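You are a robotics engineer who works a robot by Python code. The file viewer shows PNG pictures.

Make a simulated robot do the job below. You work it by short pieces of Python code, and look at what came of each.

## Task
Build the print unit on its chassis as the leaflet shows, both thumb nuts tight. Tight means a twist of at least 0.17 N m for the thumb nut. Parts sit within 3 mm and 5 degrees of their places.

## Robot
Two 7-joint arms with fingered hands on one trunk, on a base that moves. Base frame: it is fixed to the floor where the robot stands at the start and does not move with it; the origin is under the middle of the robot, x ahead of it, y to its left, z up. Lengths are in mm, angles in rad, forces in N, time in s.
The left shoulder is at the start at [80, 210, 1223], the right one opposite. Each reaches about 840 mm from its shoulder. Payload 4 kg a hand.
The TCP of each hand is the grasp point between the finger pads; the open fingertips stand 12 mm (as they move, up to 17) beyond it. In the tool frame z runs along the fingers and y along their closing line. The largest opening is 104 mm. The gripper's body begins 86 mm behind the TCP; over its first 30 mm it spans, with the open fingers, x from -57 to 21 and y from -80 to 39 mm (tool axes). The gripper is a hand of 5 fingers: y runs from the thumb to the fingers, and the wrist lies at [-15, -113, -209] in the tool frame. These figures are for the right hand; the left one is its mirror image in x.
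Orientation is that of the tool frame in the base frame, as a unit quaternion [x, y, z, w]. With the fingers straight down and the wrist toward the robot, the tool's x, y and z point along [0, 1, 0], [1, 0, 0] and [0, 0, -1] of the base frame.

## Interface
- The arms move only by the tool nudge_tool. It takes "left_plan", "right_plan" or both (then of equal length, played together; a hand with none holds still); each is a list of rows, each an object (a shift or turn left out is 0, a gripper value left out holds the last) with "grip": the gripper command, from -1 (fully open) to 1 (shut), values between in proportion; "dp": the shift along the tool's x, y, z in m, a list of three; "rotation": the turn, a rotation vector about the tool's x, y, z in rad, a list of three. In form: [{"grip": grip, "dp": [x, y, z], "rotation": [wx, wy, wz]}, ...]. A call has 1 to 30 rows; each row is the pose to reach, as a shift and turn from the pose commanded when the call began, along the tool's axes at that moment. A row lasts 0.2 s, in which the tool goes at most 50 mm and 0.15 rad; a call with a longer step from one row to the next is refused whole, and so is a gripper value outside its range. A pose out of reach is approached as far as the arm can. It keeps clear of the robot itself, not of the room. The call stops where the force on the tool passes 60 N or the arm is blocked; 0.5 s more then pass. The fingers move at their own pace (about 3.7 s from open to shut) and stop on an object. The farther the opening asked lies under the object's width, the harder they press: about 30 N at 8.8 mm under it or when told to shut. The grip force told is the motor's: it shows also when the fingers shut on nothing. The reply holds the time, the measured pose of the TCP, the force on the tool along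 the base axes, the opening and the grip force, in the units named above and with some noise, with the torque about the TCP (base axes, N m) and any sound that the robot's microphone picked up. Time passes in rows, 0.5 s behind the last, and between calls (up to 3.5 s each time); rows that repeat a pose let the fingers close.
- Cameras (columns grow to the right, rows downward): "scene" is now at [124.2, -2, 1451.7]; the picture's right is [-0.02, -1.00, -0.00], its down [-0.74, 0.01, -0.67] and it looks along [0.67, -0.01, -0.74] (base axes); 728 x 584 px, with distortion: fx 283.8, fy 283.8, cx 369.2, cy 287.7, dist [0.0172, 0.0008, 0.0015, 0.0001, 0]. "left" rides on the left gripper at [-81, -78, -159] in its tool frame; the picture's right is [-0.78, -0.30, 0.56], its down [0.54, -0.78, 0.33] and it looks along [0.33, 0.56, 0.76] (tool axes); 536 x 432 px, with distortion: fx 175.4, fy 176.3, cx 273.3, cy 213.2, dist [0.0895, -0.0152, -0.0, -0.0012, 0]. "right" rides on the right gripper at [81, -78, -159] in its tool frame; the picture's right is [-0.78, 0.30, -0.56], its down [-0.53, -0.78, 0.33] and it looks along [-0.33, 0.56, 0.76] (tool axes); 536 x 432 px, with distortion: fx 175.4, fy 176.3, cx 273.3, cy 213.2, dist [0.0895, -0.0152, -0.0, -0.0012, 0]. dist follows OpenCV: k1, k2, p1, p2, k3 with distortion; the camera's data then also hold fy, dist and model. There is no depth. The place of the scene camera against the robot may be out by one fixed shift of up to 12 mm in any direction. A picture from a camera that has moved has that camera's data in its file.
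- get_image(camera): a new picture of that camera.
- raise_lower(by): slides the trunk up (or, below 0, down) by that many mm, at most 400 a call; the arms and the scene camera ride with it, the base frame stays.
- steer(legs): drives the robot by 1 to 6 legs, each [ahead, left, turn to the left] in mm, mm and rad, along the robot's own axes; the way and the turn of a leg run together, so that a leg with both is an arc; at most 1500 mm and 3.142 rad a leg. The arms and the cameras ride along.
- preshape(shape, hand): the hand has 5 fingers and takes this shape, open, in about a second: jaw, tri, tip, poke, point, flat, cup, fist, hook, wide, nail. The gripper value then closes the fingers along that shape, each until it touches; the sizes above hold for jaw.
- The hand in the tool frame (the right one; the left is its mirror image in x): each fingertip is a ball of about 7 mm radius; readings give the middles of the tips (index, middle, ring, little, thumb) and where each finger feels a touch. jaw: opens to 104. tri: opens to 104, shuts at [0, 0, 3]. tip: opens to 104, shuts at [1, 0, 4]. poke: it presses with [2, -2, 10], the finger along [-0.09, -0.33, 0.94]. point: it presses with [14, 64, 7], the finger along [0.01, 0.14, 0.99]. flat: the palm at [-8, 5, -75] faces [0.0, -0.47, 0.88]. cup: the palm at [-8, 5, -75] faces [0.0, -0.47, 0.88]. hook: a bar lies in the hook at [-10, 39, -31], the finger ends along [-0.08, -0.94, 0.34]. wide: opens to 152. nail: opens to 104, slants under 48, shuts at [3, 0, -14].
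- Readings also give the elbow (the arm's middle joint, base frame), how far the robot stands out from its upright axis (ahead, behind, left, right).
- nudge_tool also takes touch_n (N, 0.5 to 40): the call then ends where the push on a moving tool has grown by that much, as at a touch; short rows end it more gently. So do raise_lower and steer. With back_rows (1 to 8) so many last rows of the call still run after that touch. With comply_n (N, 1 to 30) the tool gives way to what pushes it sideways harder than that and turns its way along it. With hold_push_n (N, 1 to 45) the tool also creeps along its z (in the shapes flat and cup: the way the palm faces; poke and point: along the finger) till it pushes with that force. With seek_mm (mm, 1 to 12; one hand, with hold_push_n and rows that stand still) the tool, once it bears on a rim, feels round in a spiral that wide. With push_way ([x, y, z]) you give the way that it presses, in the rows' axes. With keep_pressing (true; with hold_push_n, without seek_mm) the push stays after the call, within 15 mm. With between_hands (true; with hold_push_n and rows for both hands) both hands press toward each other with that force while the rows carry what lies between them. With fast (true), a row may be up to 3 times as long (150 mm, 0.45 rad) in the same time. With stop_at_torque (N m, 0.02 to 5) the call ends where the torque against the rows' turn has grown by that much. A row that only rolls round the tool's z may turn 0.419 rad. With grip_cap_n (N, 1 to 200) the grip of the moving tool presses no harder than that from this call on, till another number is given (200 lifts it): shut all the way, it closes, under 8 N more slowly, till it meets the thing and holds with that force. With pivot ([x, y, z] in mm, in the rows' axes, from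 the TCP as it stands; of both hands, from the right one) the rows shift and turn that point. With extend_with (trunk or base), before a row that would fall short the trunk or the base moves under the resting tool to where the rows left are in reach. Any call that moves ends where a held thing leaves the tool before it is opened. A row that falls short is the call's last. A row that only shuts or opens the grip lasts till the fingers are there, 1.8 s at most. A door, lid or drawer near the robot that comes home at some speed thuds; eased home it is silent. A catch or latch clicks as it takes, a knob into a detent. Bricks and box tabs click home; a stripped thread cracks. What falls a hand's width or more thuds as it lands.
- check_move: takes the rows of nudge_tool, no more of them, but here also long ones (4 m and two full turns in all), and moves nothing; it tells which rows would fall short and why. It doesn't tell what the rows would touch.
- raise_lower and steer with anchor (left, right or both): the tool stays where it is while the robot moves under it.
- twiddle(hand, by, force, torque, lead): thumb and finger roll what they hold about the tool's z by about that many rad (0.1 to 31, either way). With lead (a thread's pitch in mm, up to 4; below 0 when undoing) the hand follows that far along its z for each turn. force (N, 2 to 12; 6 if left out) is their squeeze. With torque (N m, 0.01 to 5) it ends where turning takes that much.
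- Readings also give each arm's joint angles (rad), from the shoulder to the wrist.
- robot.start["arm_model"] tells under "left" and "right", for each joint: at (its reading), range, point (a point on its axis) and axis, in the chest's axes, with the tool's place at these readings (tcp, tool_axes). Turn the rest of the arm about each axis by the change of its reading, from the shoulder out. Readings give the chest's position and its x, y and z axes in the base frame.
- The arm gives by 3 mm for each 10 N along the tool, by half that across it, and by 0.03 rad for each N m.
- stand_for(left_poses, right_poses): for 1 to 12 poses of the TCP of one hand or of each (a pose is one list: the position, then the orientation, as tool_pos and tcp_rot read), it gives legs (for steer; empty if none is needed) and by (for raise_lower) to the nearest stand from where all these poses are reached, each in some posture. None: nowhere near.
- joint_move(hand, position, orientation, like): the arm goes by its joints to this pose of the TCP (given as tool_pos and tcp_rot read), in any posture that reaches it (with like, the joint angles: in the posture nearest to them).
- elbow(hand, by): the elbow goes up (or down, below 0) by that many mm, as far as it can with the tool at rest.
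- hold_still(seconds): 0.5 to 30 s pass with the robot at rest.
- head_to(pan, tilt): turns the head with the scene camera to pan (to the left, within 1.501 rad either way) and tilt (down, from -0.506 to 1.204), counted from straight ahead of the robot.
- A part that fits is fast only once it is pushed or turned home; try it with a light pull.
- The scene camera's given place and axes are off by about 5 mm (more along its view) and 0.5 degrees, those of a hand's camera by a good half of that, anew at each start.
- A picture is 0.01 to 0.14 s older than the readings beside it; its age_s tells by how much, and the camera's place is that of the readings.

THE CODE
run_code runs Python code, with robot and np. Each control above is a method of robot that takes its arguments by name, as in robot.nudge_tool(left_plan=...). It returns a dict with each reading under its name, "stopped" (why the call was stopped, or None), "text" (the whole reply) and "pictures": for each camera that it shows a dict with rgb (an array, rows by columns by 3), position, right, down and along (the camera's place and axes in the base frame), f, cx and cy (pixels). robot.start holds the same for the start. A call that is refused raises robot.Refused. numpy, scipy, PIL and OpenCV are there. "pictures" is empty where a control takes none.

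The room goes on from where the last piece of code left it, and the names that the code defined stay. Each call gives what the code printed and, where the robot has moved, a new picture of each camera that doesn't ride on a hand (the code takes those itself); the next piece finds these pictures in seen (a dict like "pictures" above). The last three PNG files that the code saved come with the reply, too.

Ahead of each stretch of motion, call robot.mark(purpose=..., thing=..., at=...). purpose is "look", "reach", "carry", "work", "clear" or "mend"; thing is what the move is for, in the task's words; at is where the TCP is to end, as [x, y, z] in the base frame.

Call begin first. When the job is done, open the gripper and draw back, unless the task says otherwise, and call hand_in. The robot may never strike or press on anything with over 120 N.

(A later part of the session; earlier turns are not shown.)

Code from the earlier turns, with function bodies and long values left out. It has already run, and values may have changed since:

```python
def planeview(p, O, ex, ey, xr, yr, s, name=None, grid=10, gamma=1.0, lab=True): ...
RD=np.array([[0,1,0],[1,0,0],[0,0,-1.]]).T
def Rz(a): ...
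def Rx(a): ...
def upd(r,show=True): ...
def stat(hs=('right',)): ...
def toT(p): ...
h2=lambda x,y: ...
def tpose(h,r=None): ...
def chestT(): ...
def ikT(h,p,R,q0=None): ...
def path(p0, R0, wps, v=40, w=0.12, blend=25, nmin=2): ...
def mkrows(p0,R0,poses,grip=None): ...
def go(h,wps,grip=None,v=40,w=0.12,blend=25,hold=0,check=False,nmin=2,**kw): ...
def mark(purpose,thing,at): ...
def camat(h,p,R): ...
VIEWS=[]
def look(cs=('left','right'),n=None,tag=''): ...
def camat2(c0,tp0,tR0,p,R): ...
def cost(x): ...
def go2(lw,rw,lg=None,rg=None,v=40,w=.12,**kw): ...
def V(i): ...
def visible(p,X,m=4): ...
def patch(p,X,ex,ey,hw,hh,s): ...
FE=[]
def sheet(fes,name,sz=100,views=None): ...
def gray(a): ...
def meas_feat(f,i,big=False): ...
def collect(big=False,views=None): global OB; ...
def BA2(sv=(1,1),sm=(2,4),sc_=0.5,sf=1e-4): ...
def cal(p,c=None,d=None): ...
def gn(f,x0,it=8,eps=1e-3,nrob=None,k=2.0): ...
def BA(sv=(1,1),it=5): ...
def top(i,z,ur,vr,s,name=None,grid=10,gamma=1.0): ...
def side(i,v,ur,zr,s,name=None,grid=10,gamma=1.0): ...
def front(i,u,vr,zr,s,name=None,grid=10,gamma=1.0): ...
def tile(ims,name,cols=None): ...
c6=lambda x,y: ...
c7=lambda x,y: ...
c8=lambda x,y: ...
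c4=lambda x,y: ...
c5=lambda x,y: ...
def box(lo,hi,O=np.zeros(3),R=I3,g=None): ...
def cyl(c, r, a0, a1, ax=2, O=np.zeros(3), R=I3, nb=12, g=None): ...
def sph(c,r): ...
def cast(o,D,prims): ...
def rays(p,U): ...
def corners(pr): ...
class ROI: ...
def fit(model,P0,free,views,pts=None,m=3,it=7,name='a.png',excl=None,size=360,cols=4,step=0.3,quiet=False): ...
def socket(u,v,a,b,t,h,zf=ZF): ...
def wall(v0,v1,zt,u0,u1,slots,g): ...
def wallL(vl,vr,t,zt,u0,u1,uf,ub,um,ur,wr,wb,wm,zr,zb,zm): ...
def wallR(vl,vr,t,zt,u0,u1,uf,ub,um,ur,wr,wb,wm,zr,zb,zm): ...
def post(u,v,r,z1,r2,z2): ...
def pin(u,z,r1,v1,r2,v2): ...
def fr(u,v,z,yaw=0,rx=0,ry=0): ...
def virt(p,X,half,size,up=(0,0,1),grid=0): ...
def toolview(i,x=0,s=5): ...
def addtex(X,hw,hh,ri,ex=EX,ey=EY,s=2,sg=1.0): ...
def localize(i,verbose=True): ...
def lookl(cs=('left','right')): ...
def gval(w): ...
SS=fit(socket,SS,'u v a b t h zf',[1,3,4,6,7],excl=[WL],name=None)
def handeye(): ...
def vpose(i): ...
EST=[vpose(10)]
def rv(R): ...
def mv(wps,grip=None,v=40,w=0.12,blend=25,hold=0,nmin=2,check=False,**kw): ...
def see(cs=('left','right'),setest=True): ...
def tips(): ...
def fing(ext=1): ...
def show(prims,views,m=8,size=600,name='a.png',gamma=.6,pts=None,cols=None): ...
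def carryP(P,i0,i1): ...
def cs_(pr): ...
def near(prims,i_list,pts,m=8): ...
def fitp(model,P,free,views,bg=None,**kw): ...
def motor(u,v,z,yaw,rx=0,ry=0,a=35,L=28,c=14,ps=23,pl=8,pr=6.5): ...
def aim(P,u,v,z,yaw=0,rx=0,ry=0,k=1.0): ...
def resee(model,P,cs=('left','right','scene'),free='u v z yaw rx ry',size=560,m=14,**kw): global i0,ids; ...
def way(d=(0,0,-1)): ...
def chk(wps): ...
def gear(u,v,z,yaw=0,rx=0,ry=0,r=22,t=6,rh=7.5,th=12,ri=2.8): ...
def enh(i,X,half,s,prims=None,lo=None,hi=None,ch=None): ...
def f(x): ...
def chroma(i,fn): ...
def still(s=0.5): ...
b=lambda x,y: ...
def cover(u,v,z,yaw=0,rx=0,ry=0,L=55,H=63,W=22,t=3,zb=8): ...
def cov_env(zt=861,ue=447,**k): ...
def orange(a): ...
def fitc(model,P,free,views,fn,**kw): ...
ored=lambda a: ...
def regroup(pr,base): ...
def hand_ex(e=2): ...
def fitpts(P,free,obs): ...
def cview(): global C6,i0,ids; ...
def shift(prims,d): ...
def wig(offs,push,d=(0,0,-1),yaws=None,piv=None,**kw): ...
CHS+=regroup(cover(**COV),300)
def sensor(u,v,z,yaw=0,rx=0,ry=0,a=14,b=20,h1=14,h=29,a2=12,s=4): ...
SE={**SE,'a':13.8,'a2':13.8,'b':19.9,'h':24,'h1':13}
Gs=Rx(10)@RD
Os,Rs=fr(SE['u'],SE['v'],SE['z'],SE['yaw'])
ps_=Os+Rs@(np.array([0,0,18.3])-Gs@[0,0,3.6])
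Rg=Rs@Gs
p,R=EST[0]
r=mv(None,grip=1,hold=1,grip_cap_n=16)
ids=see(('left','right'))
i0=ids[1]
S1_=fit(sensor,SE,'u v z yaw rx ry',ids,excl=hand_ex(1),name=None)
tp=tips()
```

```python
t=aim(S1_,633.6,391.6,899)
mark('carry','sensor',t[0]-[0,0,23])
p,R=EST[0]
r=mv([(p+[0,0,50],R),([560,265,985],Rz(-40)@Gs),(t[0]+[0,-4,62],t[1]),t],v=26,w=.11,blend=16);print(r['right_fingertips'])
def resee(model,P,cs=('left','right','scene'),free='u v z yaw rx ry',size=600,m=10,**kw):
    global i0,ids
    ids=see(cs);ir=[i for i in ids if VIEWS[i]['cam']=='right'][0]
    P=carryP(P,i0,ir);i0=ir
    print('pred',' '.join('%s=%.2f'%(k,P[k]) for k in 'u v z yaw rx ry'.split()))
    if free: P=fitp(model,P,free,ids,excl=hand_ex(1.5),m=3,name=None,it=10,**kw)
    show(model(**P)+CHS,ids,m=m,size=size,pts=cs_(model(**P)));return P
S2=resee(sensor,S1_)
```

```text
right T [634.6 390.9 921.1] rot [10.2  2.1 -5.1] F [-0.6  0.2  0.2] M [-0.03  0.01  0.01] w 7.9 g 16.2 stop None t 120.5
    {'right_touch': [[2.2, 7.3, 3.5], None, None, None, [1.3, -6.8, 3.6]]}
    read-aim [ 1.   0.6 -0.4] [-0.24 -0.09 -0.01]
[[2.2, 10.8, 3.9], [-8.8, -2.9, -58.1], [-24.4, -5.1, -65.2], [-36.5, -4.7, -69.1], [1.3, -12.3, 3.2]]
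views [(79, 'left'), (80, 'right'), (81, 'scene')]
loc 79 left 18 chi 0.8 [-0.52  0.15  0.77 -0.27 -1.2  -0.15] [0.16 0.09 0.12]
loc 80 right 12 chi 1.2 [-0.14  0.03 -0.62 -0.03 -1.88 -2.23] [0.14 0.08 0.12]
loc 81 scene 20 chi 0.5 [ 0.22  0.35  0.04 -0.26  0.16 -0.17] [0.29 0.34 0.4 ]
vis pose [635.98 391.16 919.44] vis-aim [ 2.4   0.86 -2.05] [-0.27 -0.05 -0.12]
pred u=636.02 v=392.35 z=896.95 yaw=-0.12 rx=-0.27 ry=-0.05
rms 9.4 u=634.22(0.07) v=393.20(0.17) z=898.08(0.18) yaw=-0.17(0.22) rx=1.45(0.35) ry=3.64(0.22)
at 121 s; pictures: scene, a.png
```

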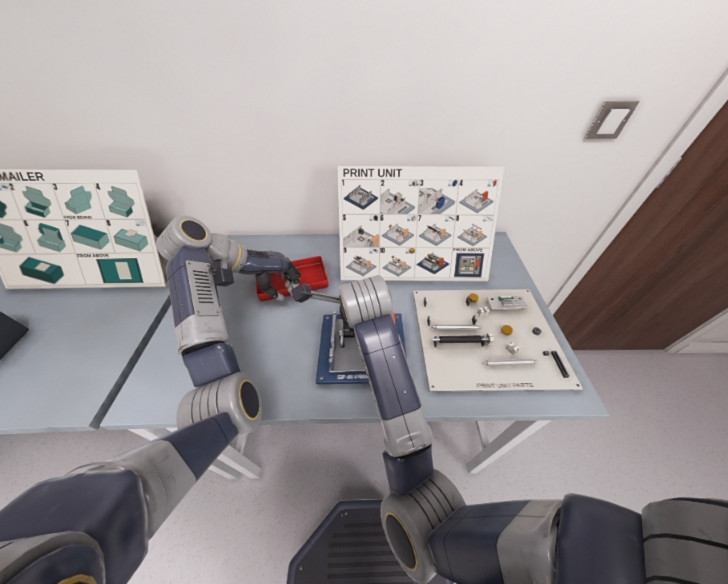

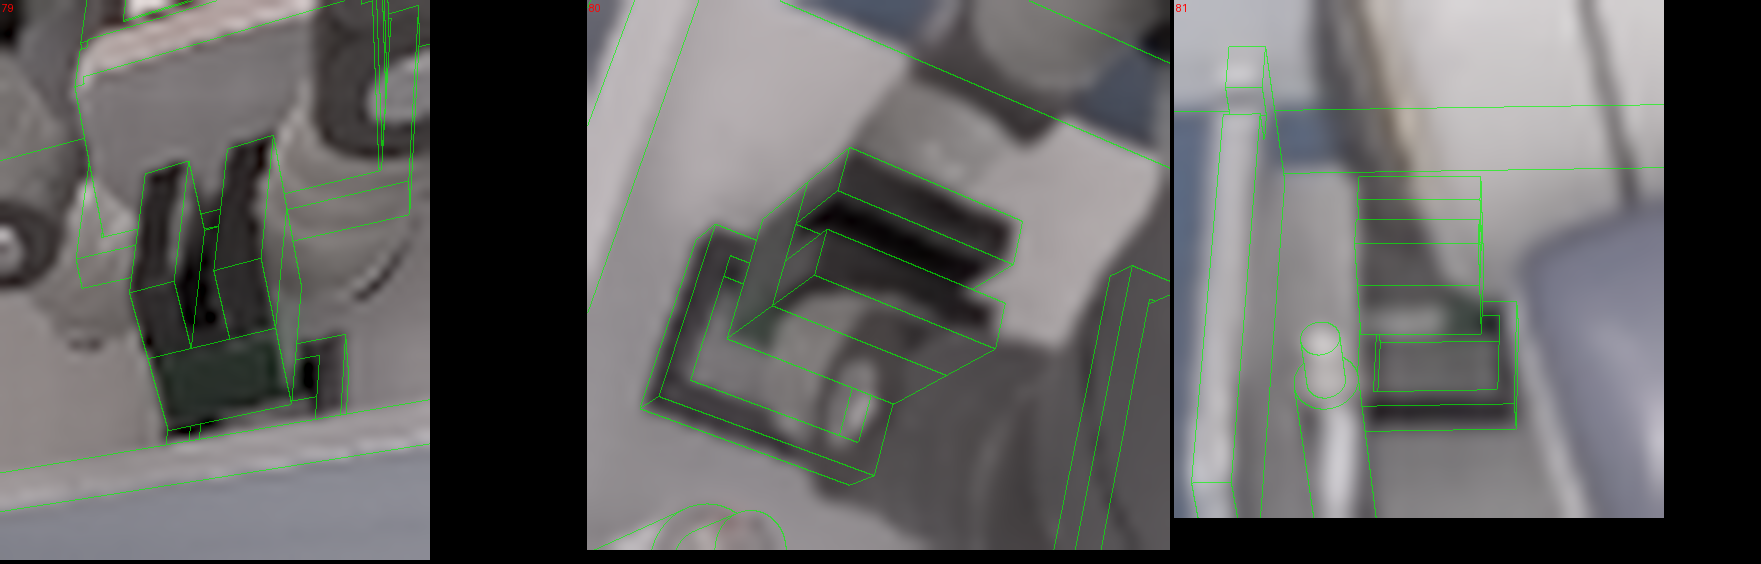

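```python
S3=fitp(sensor,S2,'u v z yaw rx ry',ids[:2],excl=hand_ex(1),m=3,name=None)
t=aim({**S3,'rx':S3['rx']*.6,'ry':S3['ry']*.9},633.6,391.6,885.8)
r=mv([t],v=4,w=.03,touch_n=3)
S2=resee(sensor,S3,cs=('left','right'),size=700)
```

```text
rms 9.2 u=634.22(0.07) v=393.20(0.17) z=898.08(0.18) yaw=-0.17(0.21) rx=1.45(0.34) ry=3.64(0.21)
right T [633.4 390.  909.3] rot [ 9.7 -1.3 -4.3] F [-0.  -0.3 -0.6] M [0.   0.   0.01] w 7.9 g 15.7 stop None t 121.9
    {'right_touch': [[3.6, 6.7, 4.4], None, None, None, [3.0, -7.2, 2.9]]}
    read-aim [-0.7  0.1  2. ] [ 0.28 -0.16  0.44]
views [(82, 'left'), (83, 'right')]
loc 82 left 18 chi 1.0 [-0.63  0.1   0.85 -0.31 -1.19 -0.16] [0.16 0.09 0.12]
loc 83 right 13 chi 1.5 [ 0.8   0.28  0.89  1.73  0.92 -0.69] [0.13 0.09 0.14]
vis pose [633.39 389.88 908.34] vis-aim [-0.75 -0.    1.09] [0.32 0.03 0.35]
pred u=632.83 v=391.71 z=886.90 yaw=0.39 rx=0.89 ry=0.40
rms 8.4 u=633.58(0.17) v=391.70(0.20) z=886.06(0.31) yaw=-0.20(0.43) rx=0.69(0.47) ry=-0.35(0.45)
at 122 s; pictures: scene, a.png
```

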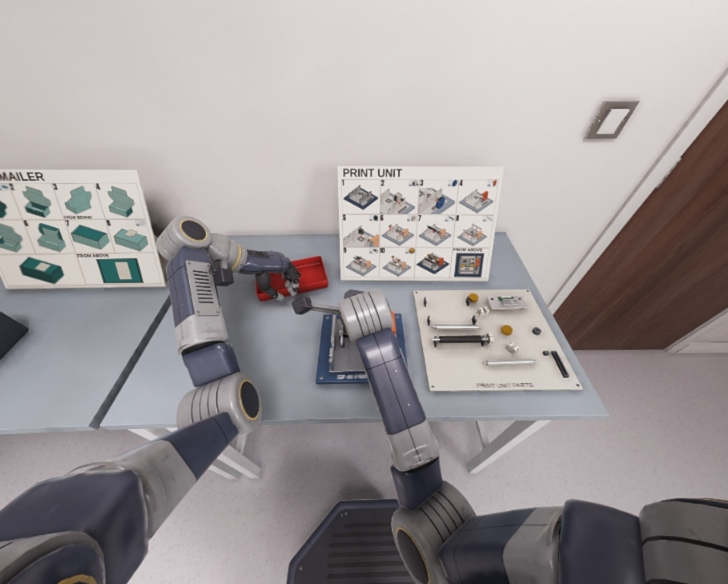

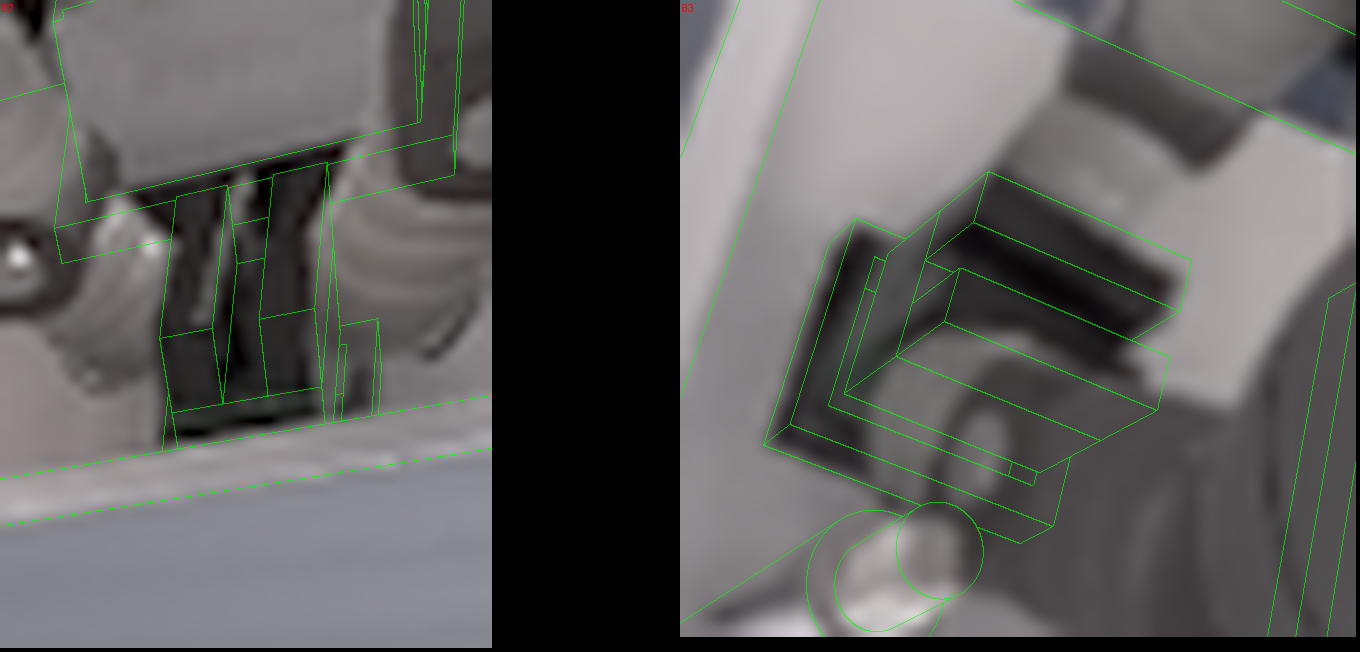

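```python
S2={**S2,'v':391.95,'rx':.3}
t=aim(S2,633.6,391.6,873,k=0)
mark('work','sensor',t[0])
r=mv([t],v=1.3,touch_n=5);print(r['right_fingertips'])
S2=resee(sensor,S2,cs=('left','right'),size=700)
```

```text
right T [632.9 390.1 905.1] rot [ 9.7 -1.3 -4.3] F [0.6 0.3 1.9] M [-0.01  0.01  0.02] w 8.0 g 15.9 stop stopped in row 7 (right hand): the force on the tool changed by as much as was asked; the commanded pose now lies on the row's line, as far along as the tool got t 123.8
    {'right_touch': [[2.7, 6.5, 5.0], None, None, None, [2.0, -6.8, 3.3]], 'stopped in row 7 (right hand)': "the force on the tool changed by as much as was asked; the commanded pose now lies on the row's line, as far along as the tool got"}
    read-aim [-0.5  0.5  9.8] [-0.03 -0.18  0.09]
[[2.2, 10.8, 3.9], [-8.8, -2.9, -58.1], [-24.4, -5.1, -65.2], [-36.5, -4.7, -69.1], [3.8, -12.0, 3.0]]
views [(84, 'left'), (85, 'right')]
loc 84 left 18 chi 1.0 [-0.46  0.13  0.6  -0.32 -0.91 -0.05] [0.16 0.09 0.12]
loc 85 right 13 chi 1.7 [ 0.39  0.09 -0.27  0.51 -0.53  0.1 ] [0.12 0.08 0.13]
vis pose [633.74 390.18 904.05] vis-aim [ 0.88  0.12 -1.05] [-0.06  0.14 -0.14]
pred u=633.95 v=392.22 z=881.76 yaw=-0.25 rx=0.21 ry=-0.40
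rms 6.8 u=634.45(0.13) v=391.23(0.14) z=880.66(0.27) yaw=0.09(0.34) rx=1.35(0.36) ry=3.01(0.31)
at 124 s; pictures: scene, a.png
```

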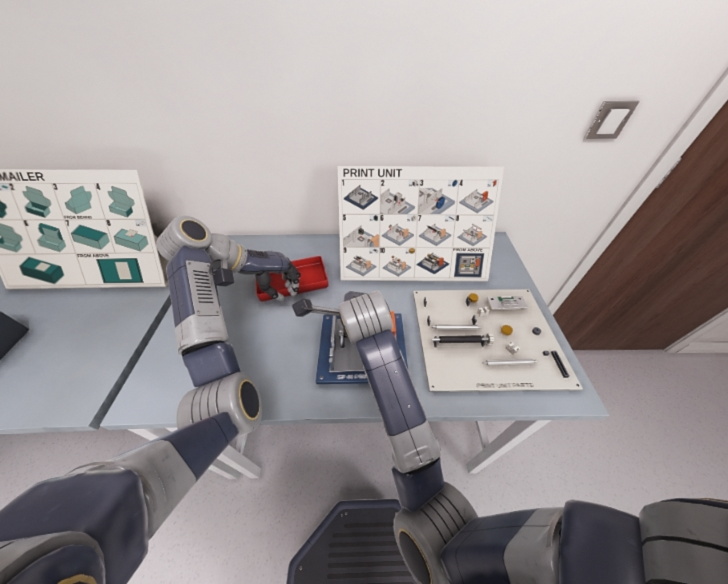

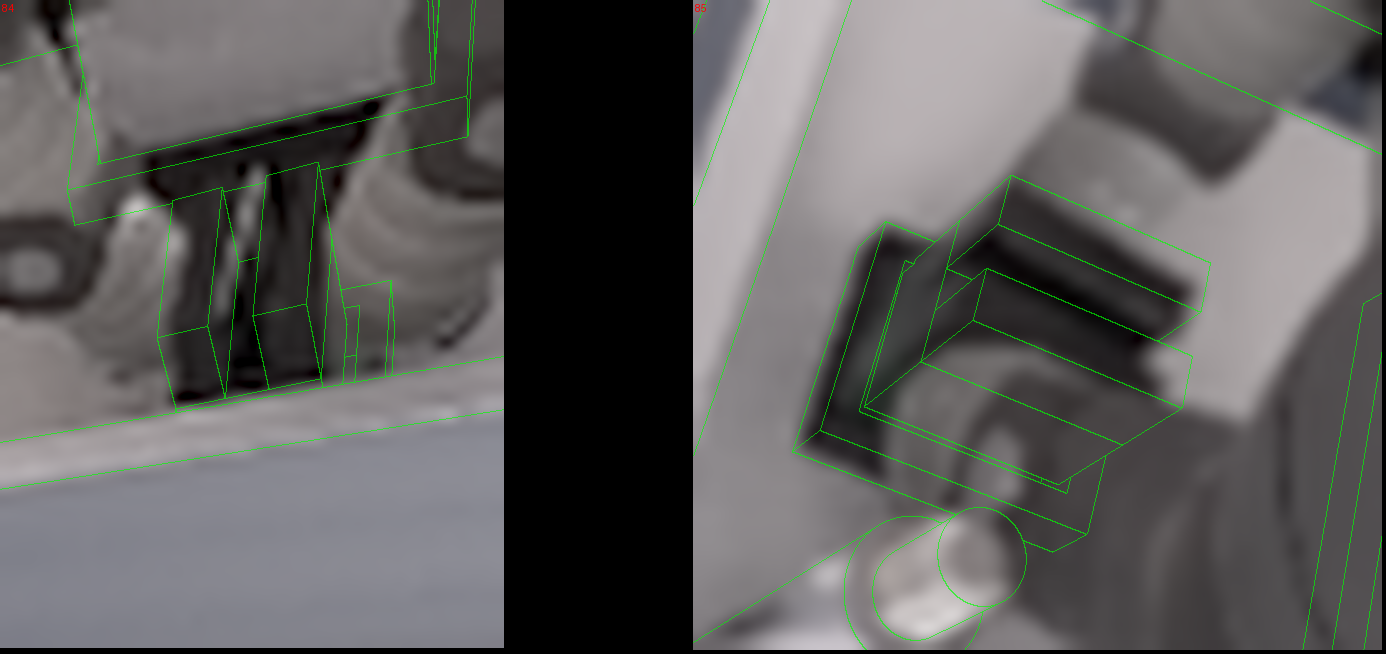

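```python
c=[633.6,391.6,897]
tile([enh(i,c if i>81 else [633.6,391.6,912],20,15,None,0,150) for i in (79,82,84,80,83,85)],'a.png',3)
```

```text
at 124 s; pictures: a.png
```

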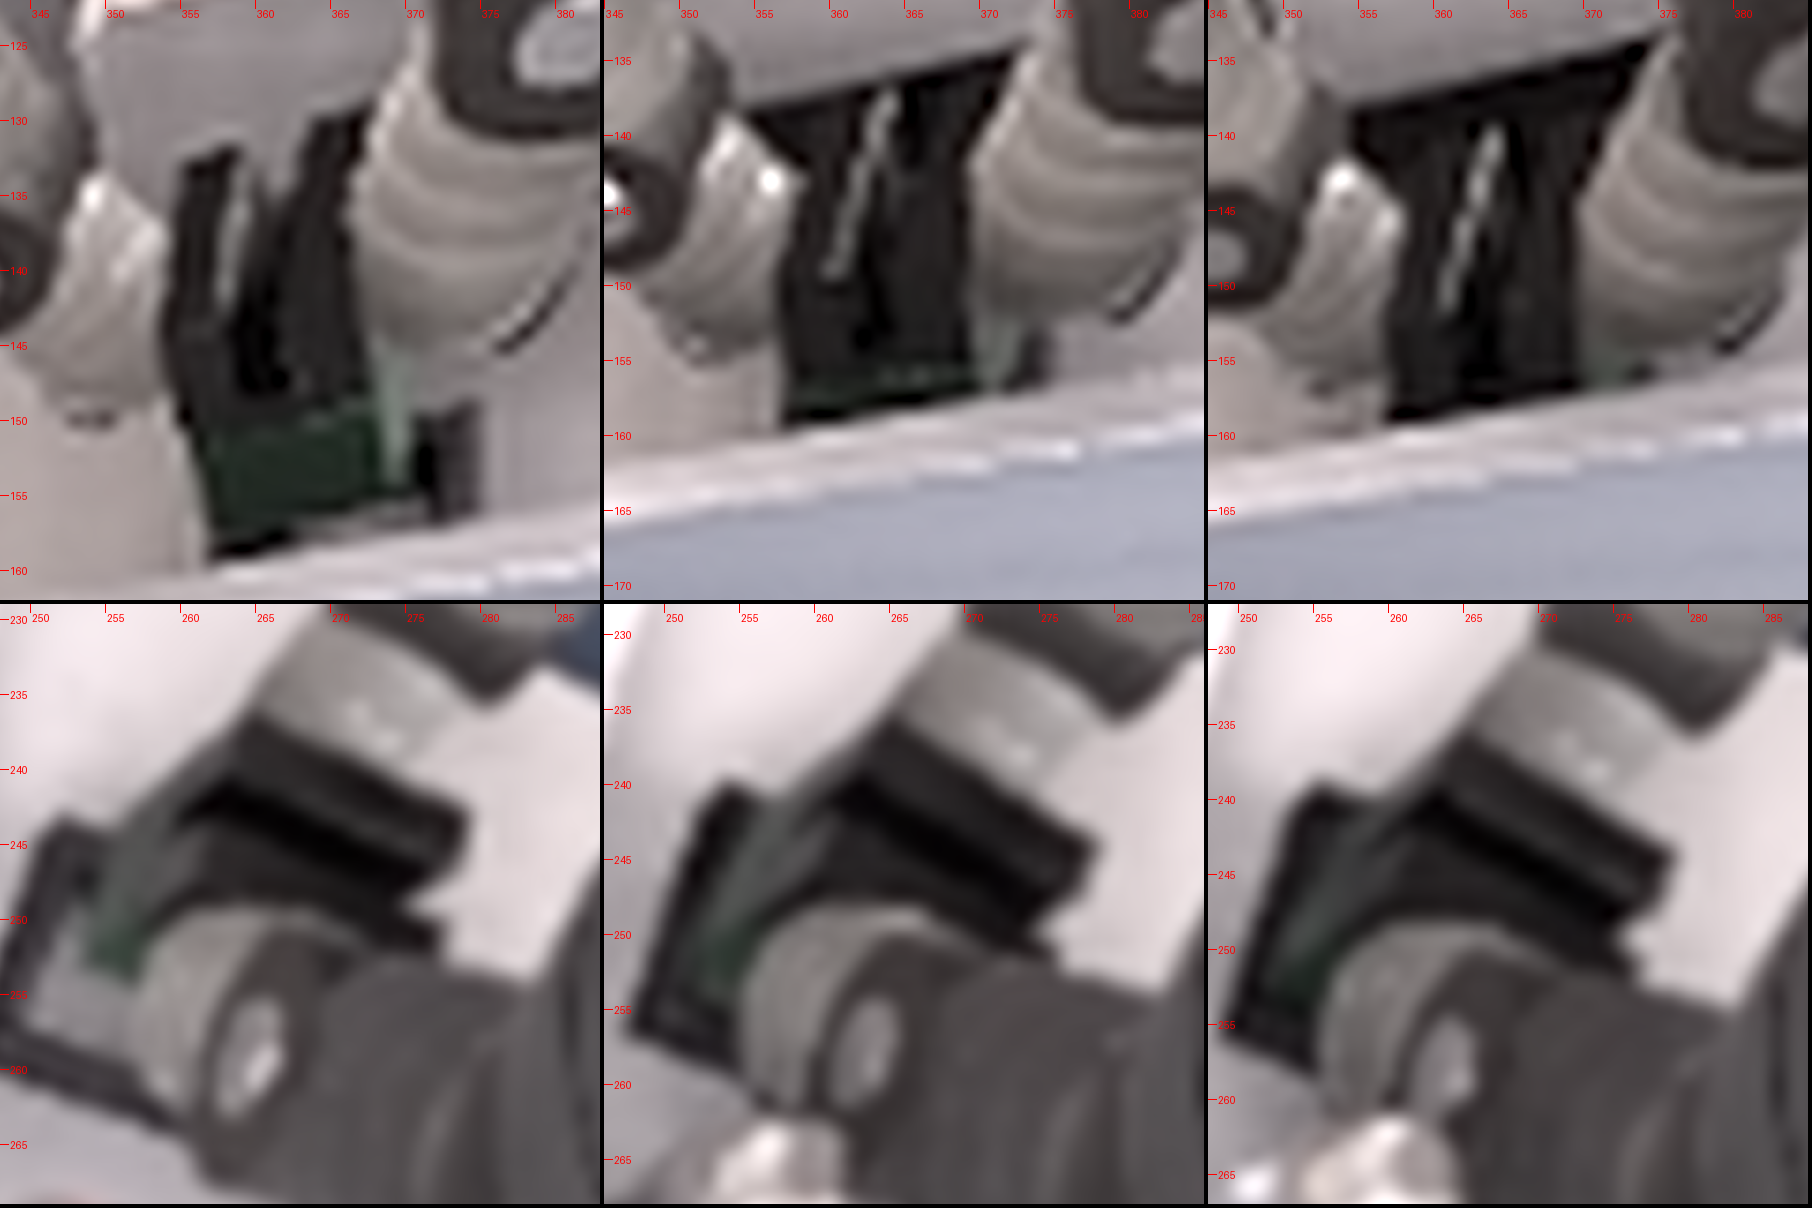

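```python
Lp=[[6.9,9.95,24],[6.9,-9.95,24],[-2.1,-9.95,24]]
A=fitpts(S3,'u v yaw',[(80,L,uv) for L,uv in zip(Lp,[(264.7,236.2),(279.7,242.7),(278,250.3)])]);print(S3)
B=fitpts({**S2,'z':882.4,'rx':.3,'ry':0},'u v yaw',[(85,L,uv) for L,uv in zip(Lp,[(264.8,235.8),(279.5,243.7),(277,251.3)])])
S4=fitp(sensor,{**B,'h1':11},'u v z yaw rx ry',[84,85],excl=hand_ex(-.5),m=3,size=700)
```

```text
{'u': 633.92, 'v': 393.39, 'yaw': -0.79} [0.22 0.23 1.22] [-0.5 -0.2  0.2  0.2  0.2  0. ]
{'u': 634.2179624094744, 'v': 393.20068924266474, 'z': 898.080101426861, 'yaw': -0.1659353052669079, 'rx': 1.4510149174143816, 'ry': 3.6427616525221773, 'a': 13.8, 'b': 19.9, 'h1': 13, 'h': 24, 'a2': 13.8, 's': 4.1645934231093}
{'u': 632.71, 'v': 392.58, 'yaw': -6.16} [0.23 0.22 1.23] [-0.4 -0.2  0.2  0.3  0.2 -0.1]
rms 9.3 u=631.13(0.21) v=393.34(0.20) z=884.75(0.37) yaw=-10.74(0.62) rx=0.54(0.51) ry=1.85(0.54)
at 124 s; pictures: a.png
```

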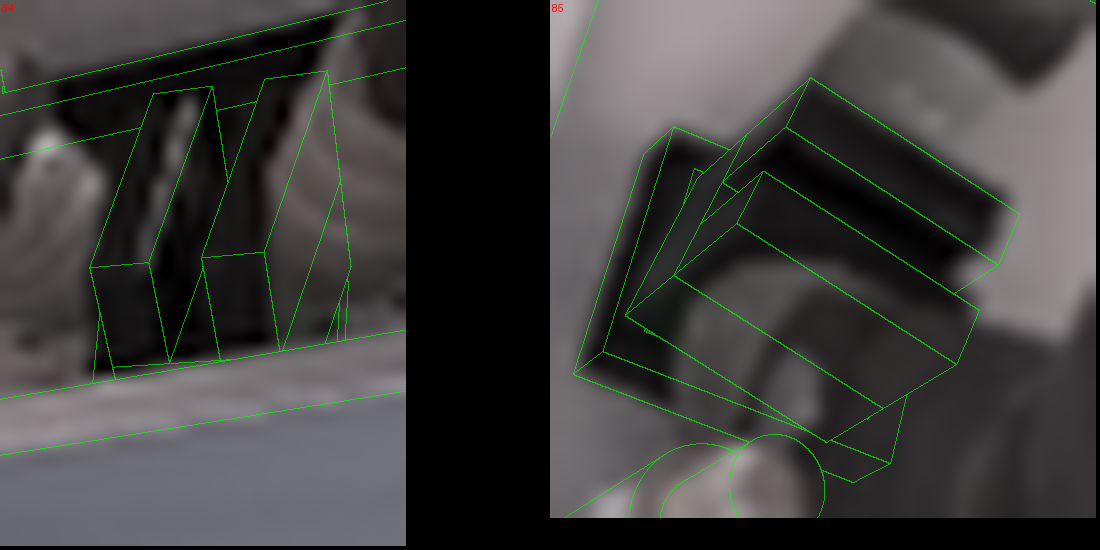

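```python
S2={**B,'u':633.0,'v':392.4,'yaw':-5.8,'h1':11}
r=mv([aim(S2,633.6,391.6,883.6)],v=1,w=.04);print(r['right_fingertips'])
ids=see();S2=carryP(S2,i0,ids[1]);i0=ids[1];print({k:round(S2[k],2) for k in 'u v z yaw rx ry'.split()})
pr=sensor(**{**S2,'u':633.6,'v':391.6,'yaw':0})+[a[:5]+(54,) for a in socket(**SS)]
tile([enh(i,c,20,15,q,0,150) for q in (None,pr) for i in ids],'a.png',2)
```

```text
right T [634.6 389.9 906. ] rot [ 9.3 -0.8  1.3] F [ 0.3 -0.1 -0.3] M [ 0.01 -0.03  0.  ] w 8.0 g 16.0 stop None t 125.2
    {'right_touch': [[2.2, 6.6, 3.8], None, None, None, [1.9, -6.9, 2.7]]}
    read-aim [0.1 0.3 0.7] [-0.13 -0.06 -0.02]
[[2.2, 10.8, 3.9], [-8.8, -2.9, -58.1], [-24.4, -5.1, -65.2], [-36.5, -4.7, -69.1], [1.8, -12.3, 3.3]]
views [(86, 'left'), (87, 'right')]
loc 86 left 17 chi 1.1 [-0.66  0.15  0.85 -0.2  -1.29 -0.15] [0.16 0.12 0.16]
loc 87 right 11 chi 1.6 [ 1.43 -0.16  0.42  0.09 -1.42  0.21] [0.13 0.09 0.14]
vis pose [634.94 389.7  905.15] vis-aim [ 0.39  0.12 -0.11] [-0.08  0.05 -0.04]
{'u': np.float64(633.98), 'v': np.float64(391.69), 'z': np.float64(883.49), 'yaw': np.float64(-0.04), 'rx': np.float64(-0.08), 'ry': np.float64(0.05)}
at 125 s; pictures: scene, a.png
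```

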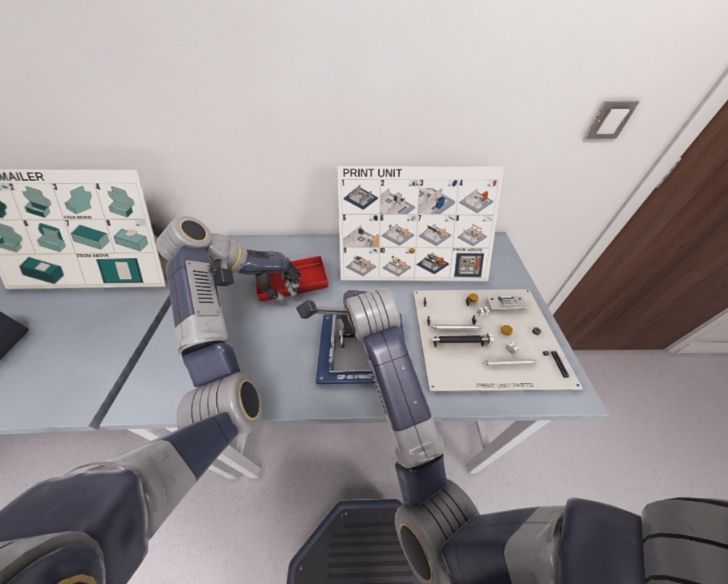

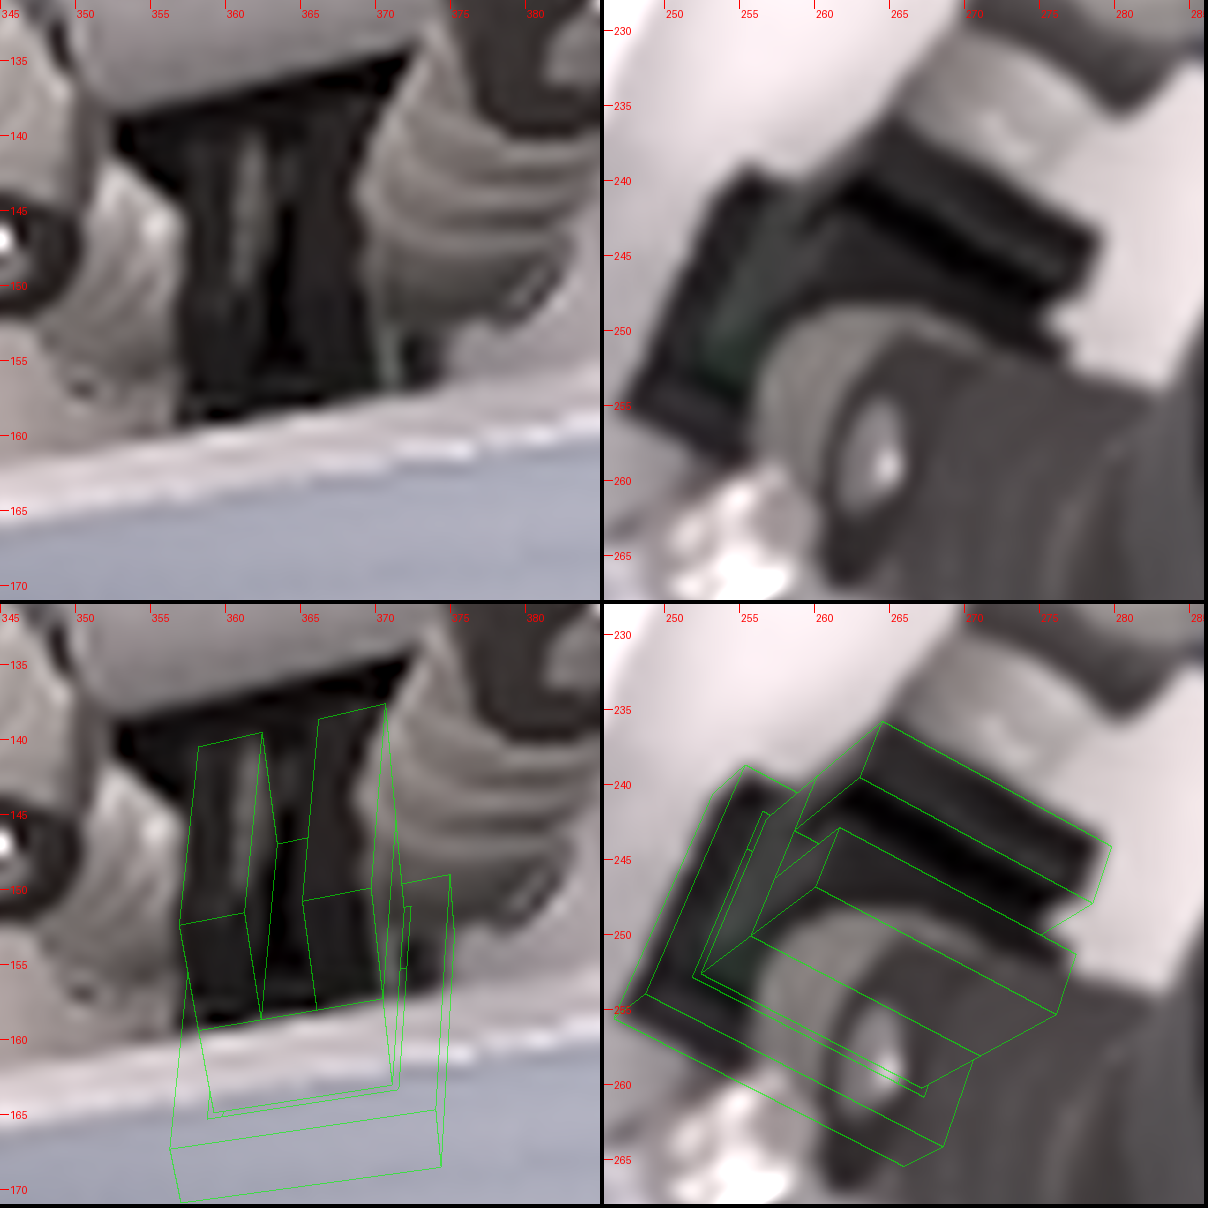

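```python
S2={**S2,'u':633.95,'v':391.6}
r=mv([aim(S2,633.6,391.6,873,k=0)],v=1.3,touch_n=5)
if EST[0][0][2]>902: r=mv(None,hold=3,hold_push_n=11,seek_mm=1.5,push_way=way())
print(r['right_fingertips'])
ids=see();S2=carryP(S2,i0,ids[1]);i0=ids[1];print({k:round(S2[k],2) for k in 'u v z yaw rx ry'.split()})
SEN={**S2,'u':633.6,'v':391.6,'yaw':0,'z':875.4,'rx':0,'ry':0};pr=sensor(**SEN)+[a[:5]+(54,) for a in socket(**SS)]
tile([enh(i,c,20,15,q,0,150) for q in (None,pr) for i in ids],'a.png',2)
```

```text
right T [634.5 389.7 896.6] rot [ 9.4 -0.8  1.2] F [0.7 0.  3.8] M [ 0.   -0.01 -0.02] w 7.9 g 16.3 stop None t 127.4
    {'right_touch': [[2.0, 6.3, 4.3], None, None, None, [0.9, -6.9, 3.1]], 'heard': 'snap'}
    read-aim [-0.   0.   1.9] [ 0.04 -0.17 -0.07]
[[2.2, 10.8, 3.9], [-8.8, -2.9, -58.1], [-24.4, -5.1, -65.2], [-36.5, -4.7, -69.1], [1.8, -12.3, 3.1]]
views [(88, 'left'), (89, 'right')]
loc 88 left 17 chi 1.1 [-0.56  0.03  0.83 -0.24 -1.2  -0.14] [0.16 0.12 0.15]
loc 89 right 9 chi 1.6 [ 0.77 -0.46 -0.8  -1.01  0.21 -0.69] [0.12 0.1  0.14]
vis pose [634.67 389.48 896.11] vis-aim [ 0.08 -0.22  1.45] [ 0.09 -0.12 -0.  ]
{'u': np.float64(633.72), 'v': np.float64(391.42), 'z': np.float64(874.45), 'yaw': np.float64(-0.04), 'rx': np.float64(0.02), 'ry': np.float64(-0.07)}
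at 127 s; pictures: scene, a.png
```

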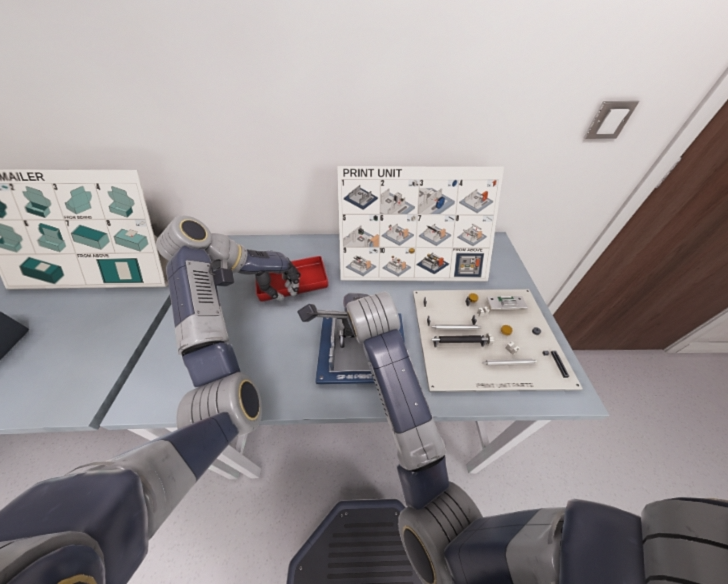

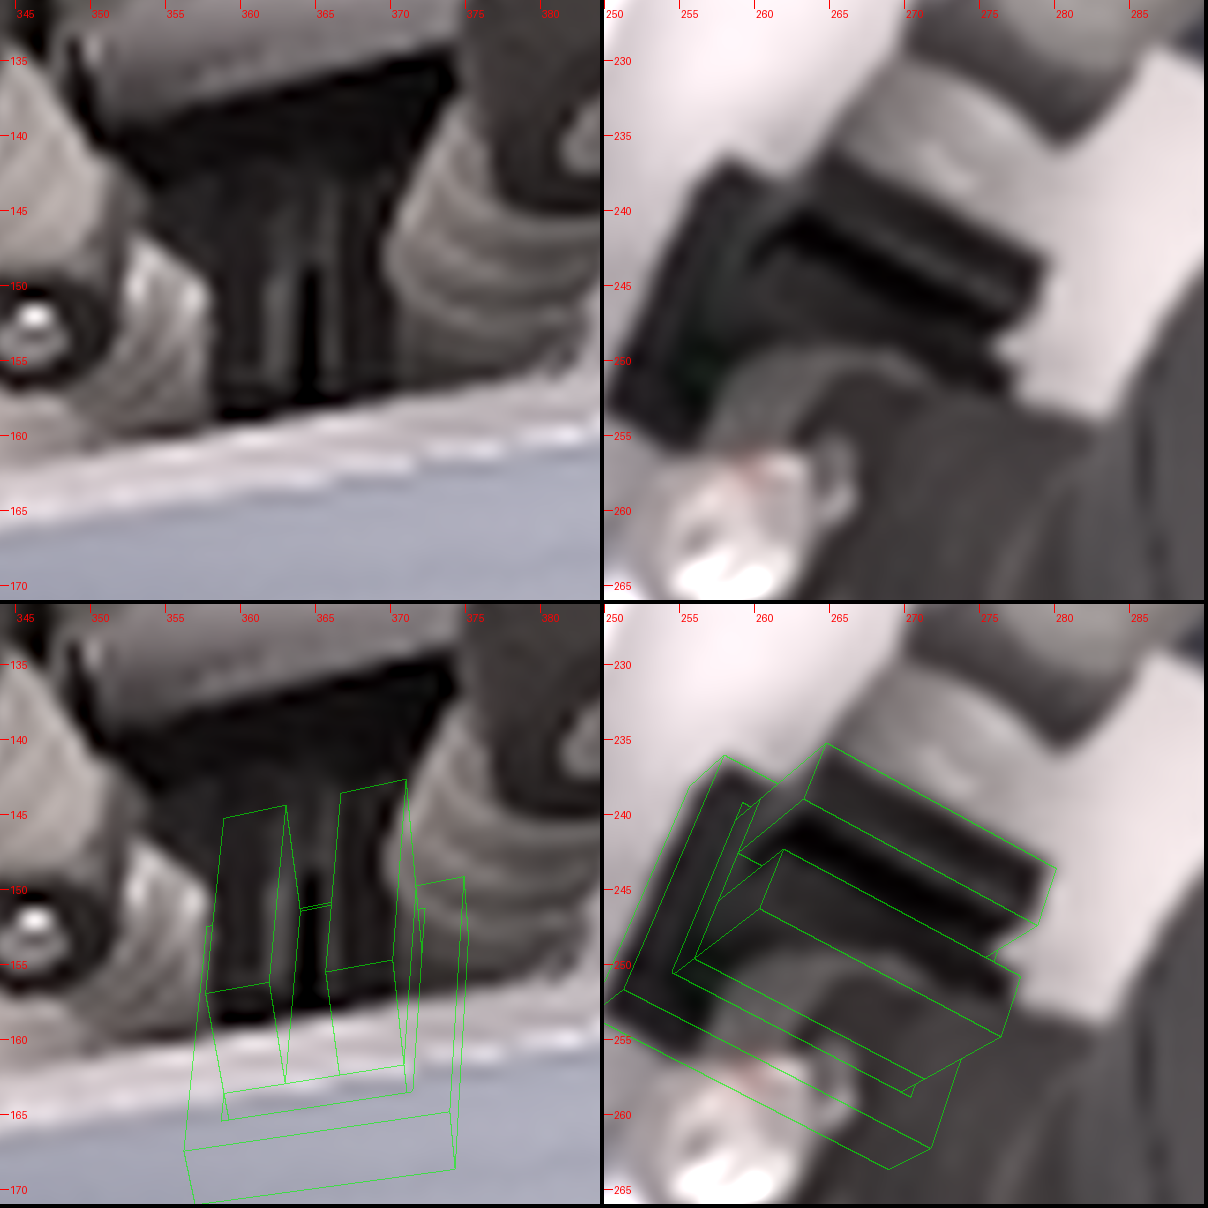

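```python
CHS+=regroup(sensor(**SEN),400)
def bush(u,v,z,yaw=0,rx=0,ry=0,a=22,b=11,h=20,ai=16,bi=6.6,s=6.6,hs=9):
    O,R=fr(u,v,z,yaw,rx,ry);out=[]
    for sg in (-1,1):
        x0,x1=sorted([sg*s/2,sg*ai/2]);out.append(box([x0,-b/2,0],[x1,b/2,h],O,R,g=40))
        x0,x1=sorted([sg*ai/2,sg*a/2]);out+=[box([x0,-b/2,0],[x1,-bi/2,h],O,R,g=40),box([x0,bi/2,0],[x1,b/2,h],O,R,g=40)]
    return out+[box([-s/2,-b/2,0],[s/2,b/2,hs],O,R,g=41)]
B1=dict(u=586,v=20,z=867.6,yaw=33,rx=0,ry=0,a=22,b=11,h=20,ai=16,bi=6.6,s=6.6,hs=9)
B2={**B1,'u':691,'v':56,'yaw':-78}
vs=[1,2,8,27,28,29,44,51]
tile([enh(i,[586,20,877],20,10,q,60,250) for q in (None,bush(**B1)) for i in vs],'a.png',4)
vs2=[1,2,5,27,28,38,51,76]
tile([enh(i,[691,56,877],20,10,q,60,250) for q in (None,bush(**B2)) for i in vs2],'b.png',4)
```

```text
at 127 s; pictures: a.png, b.png
```

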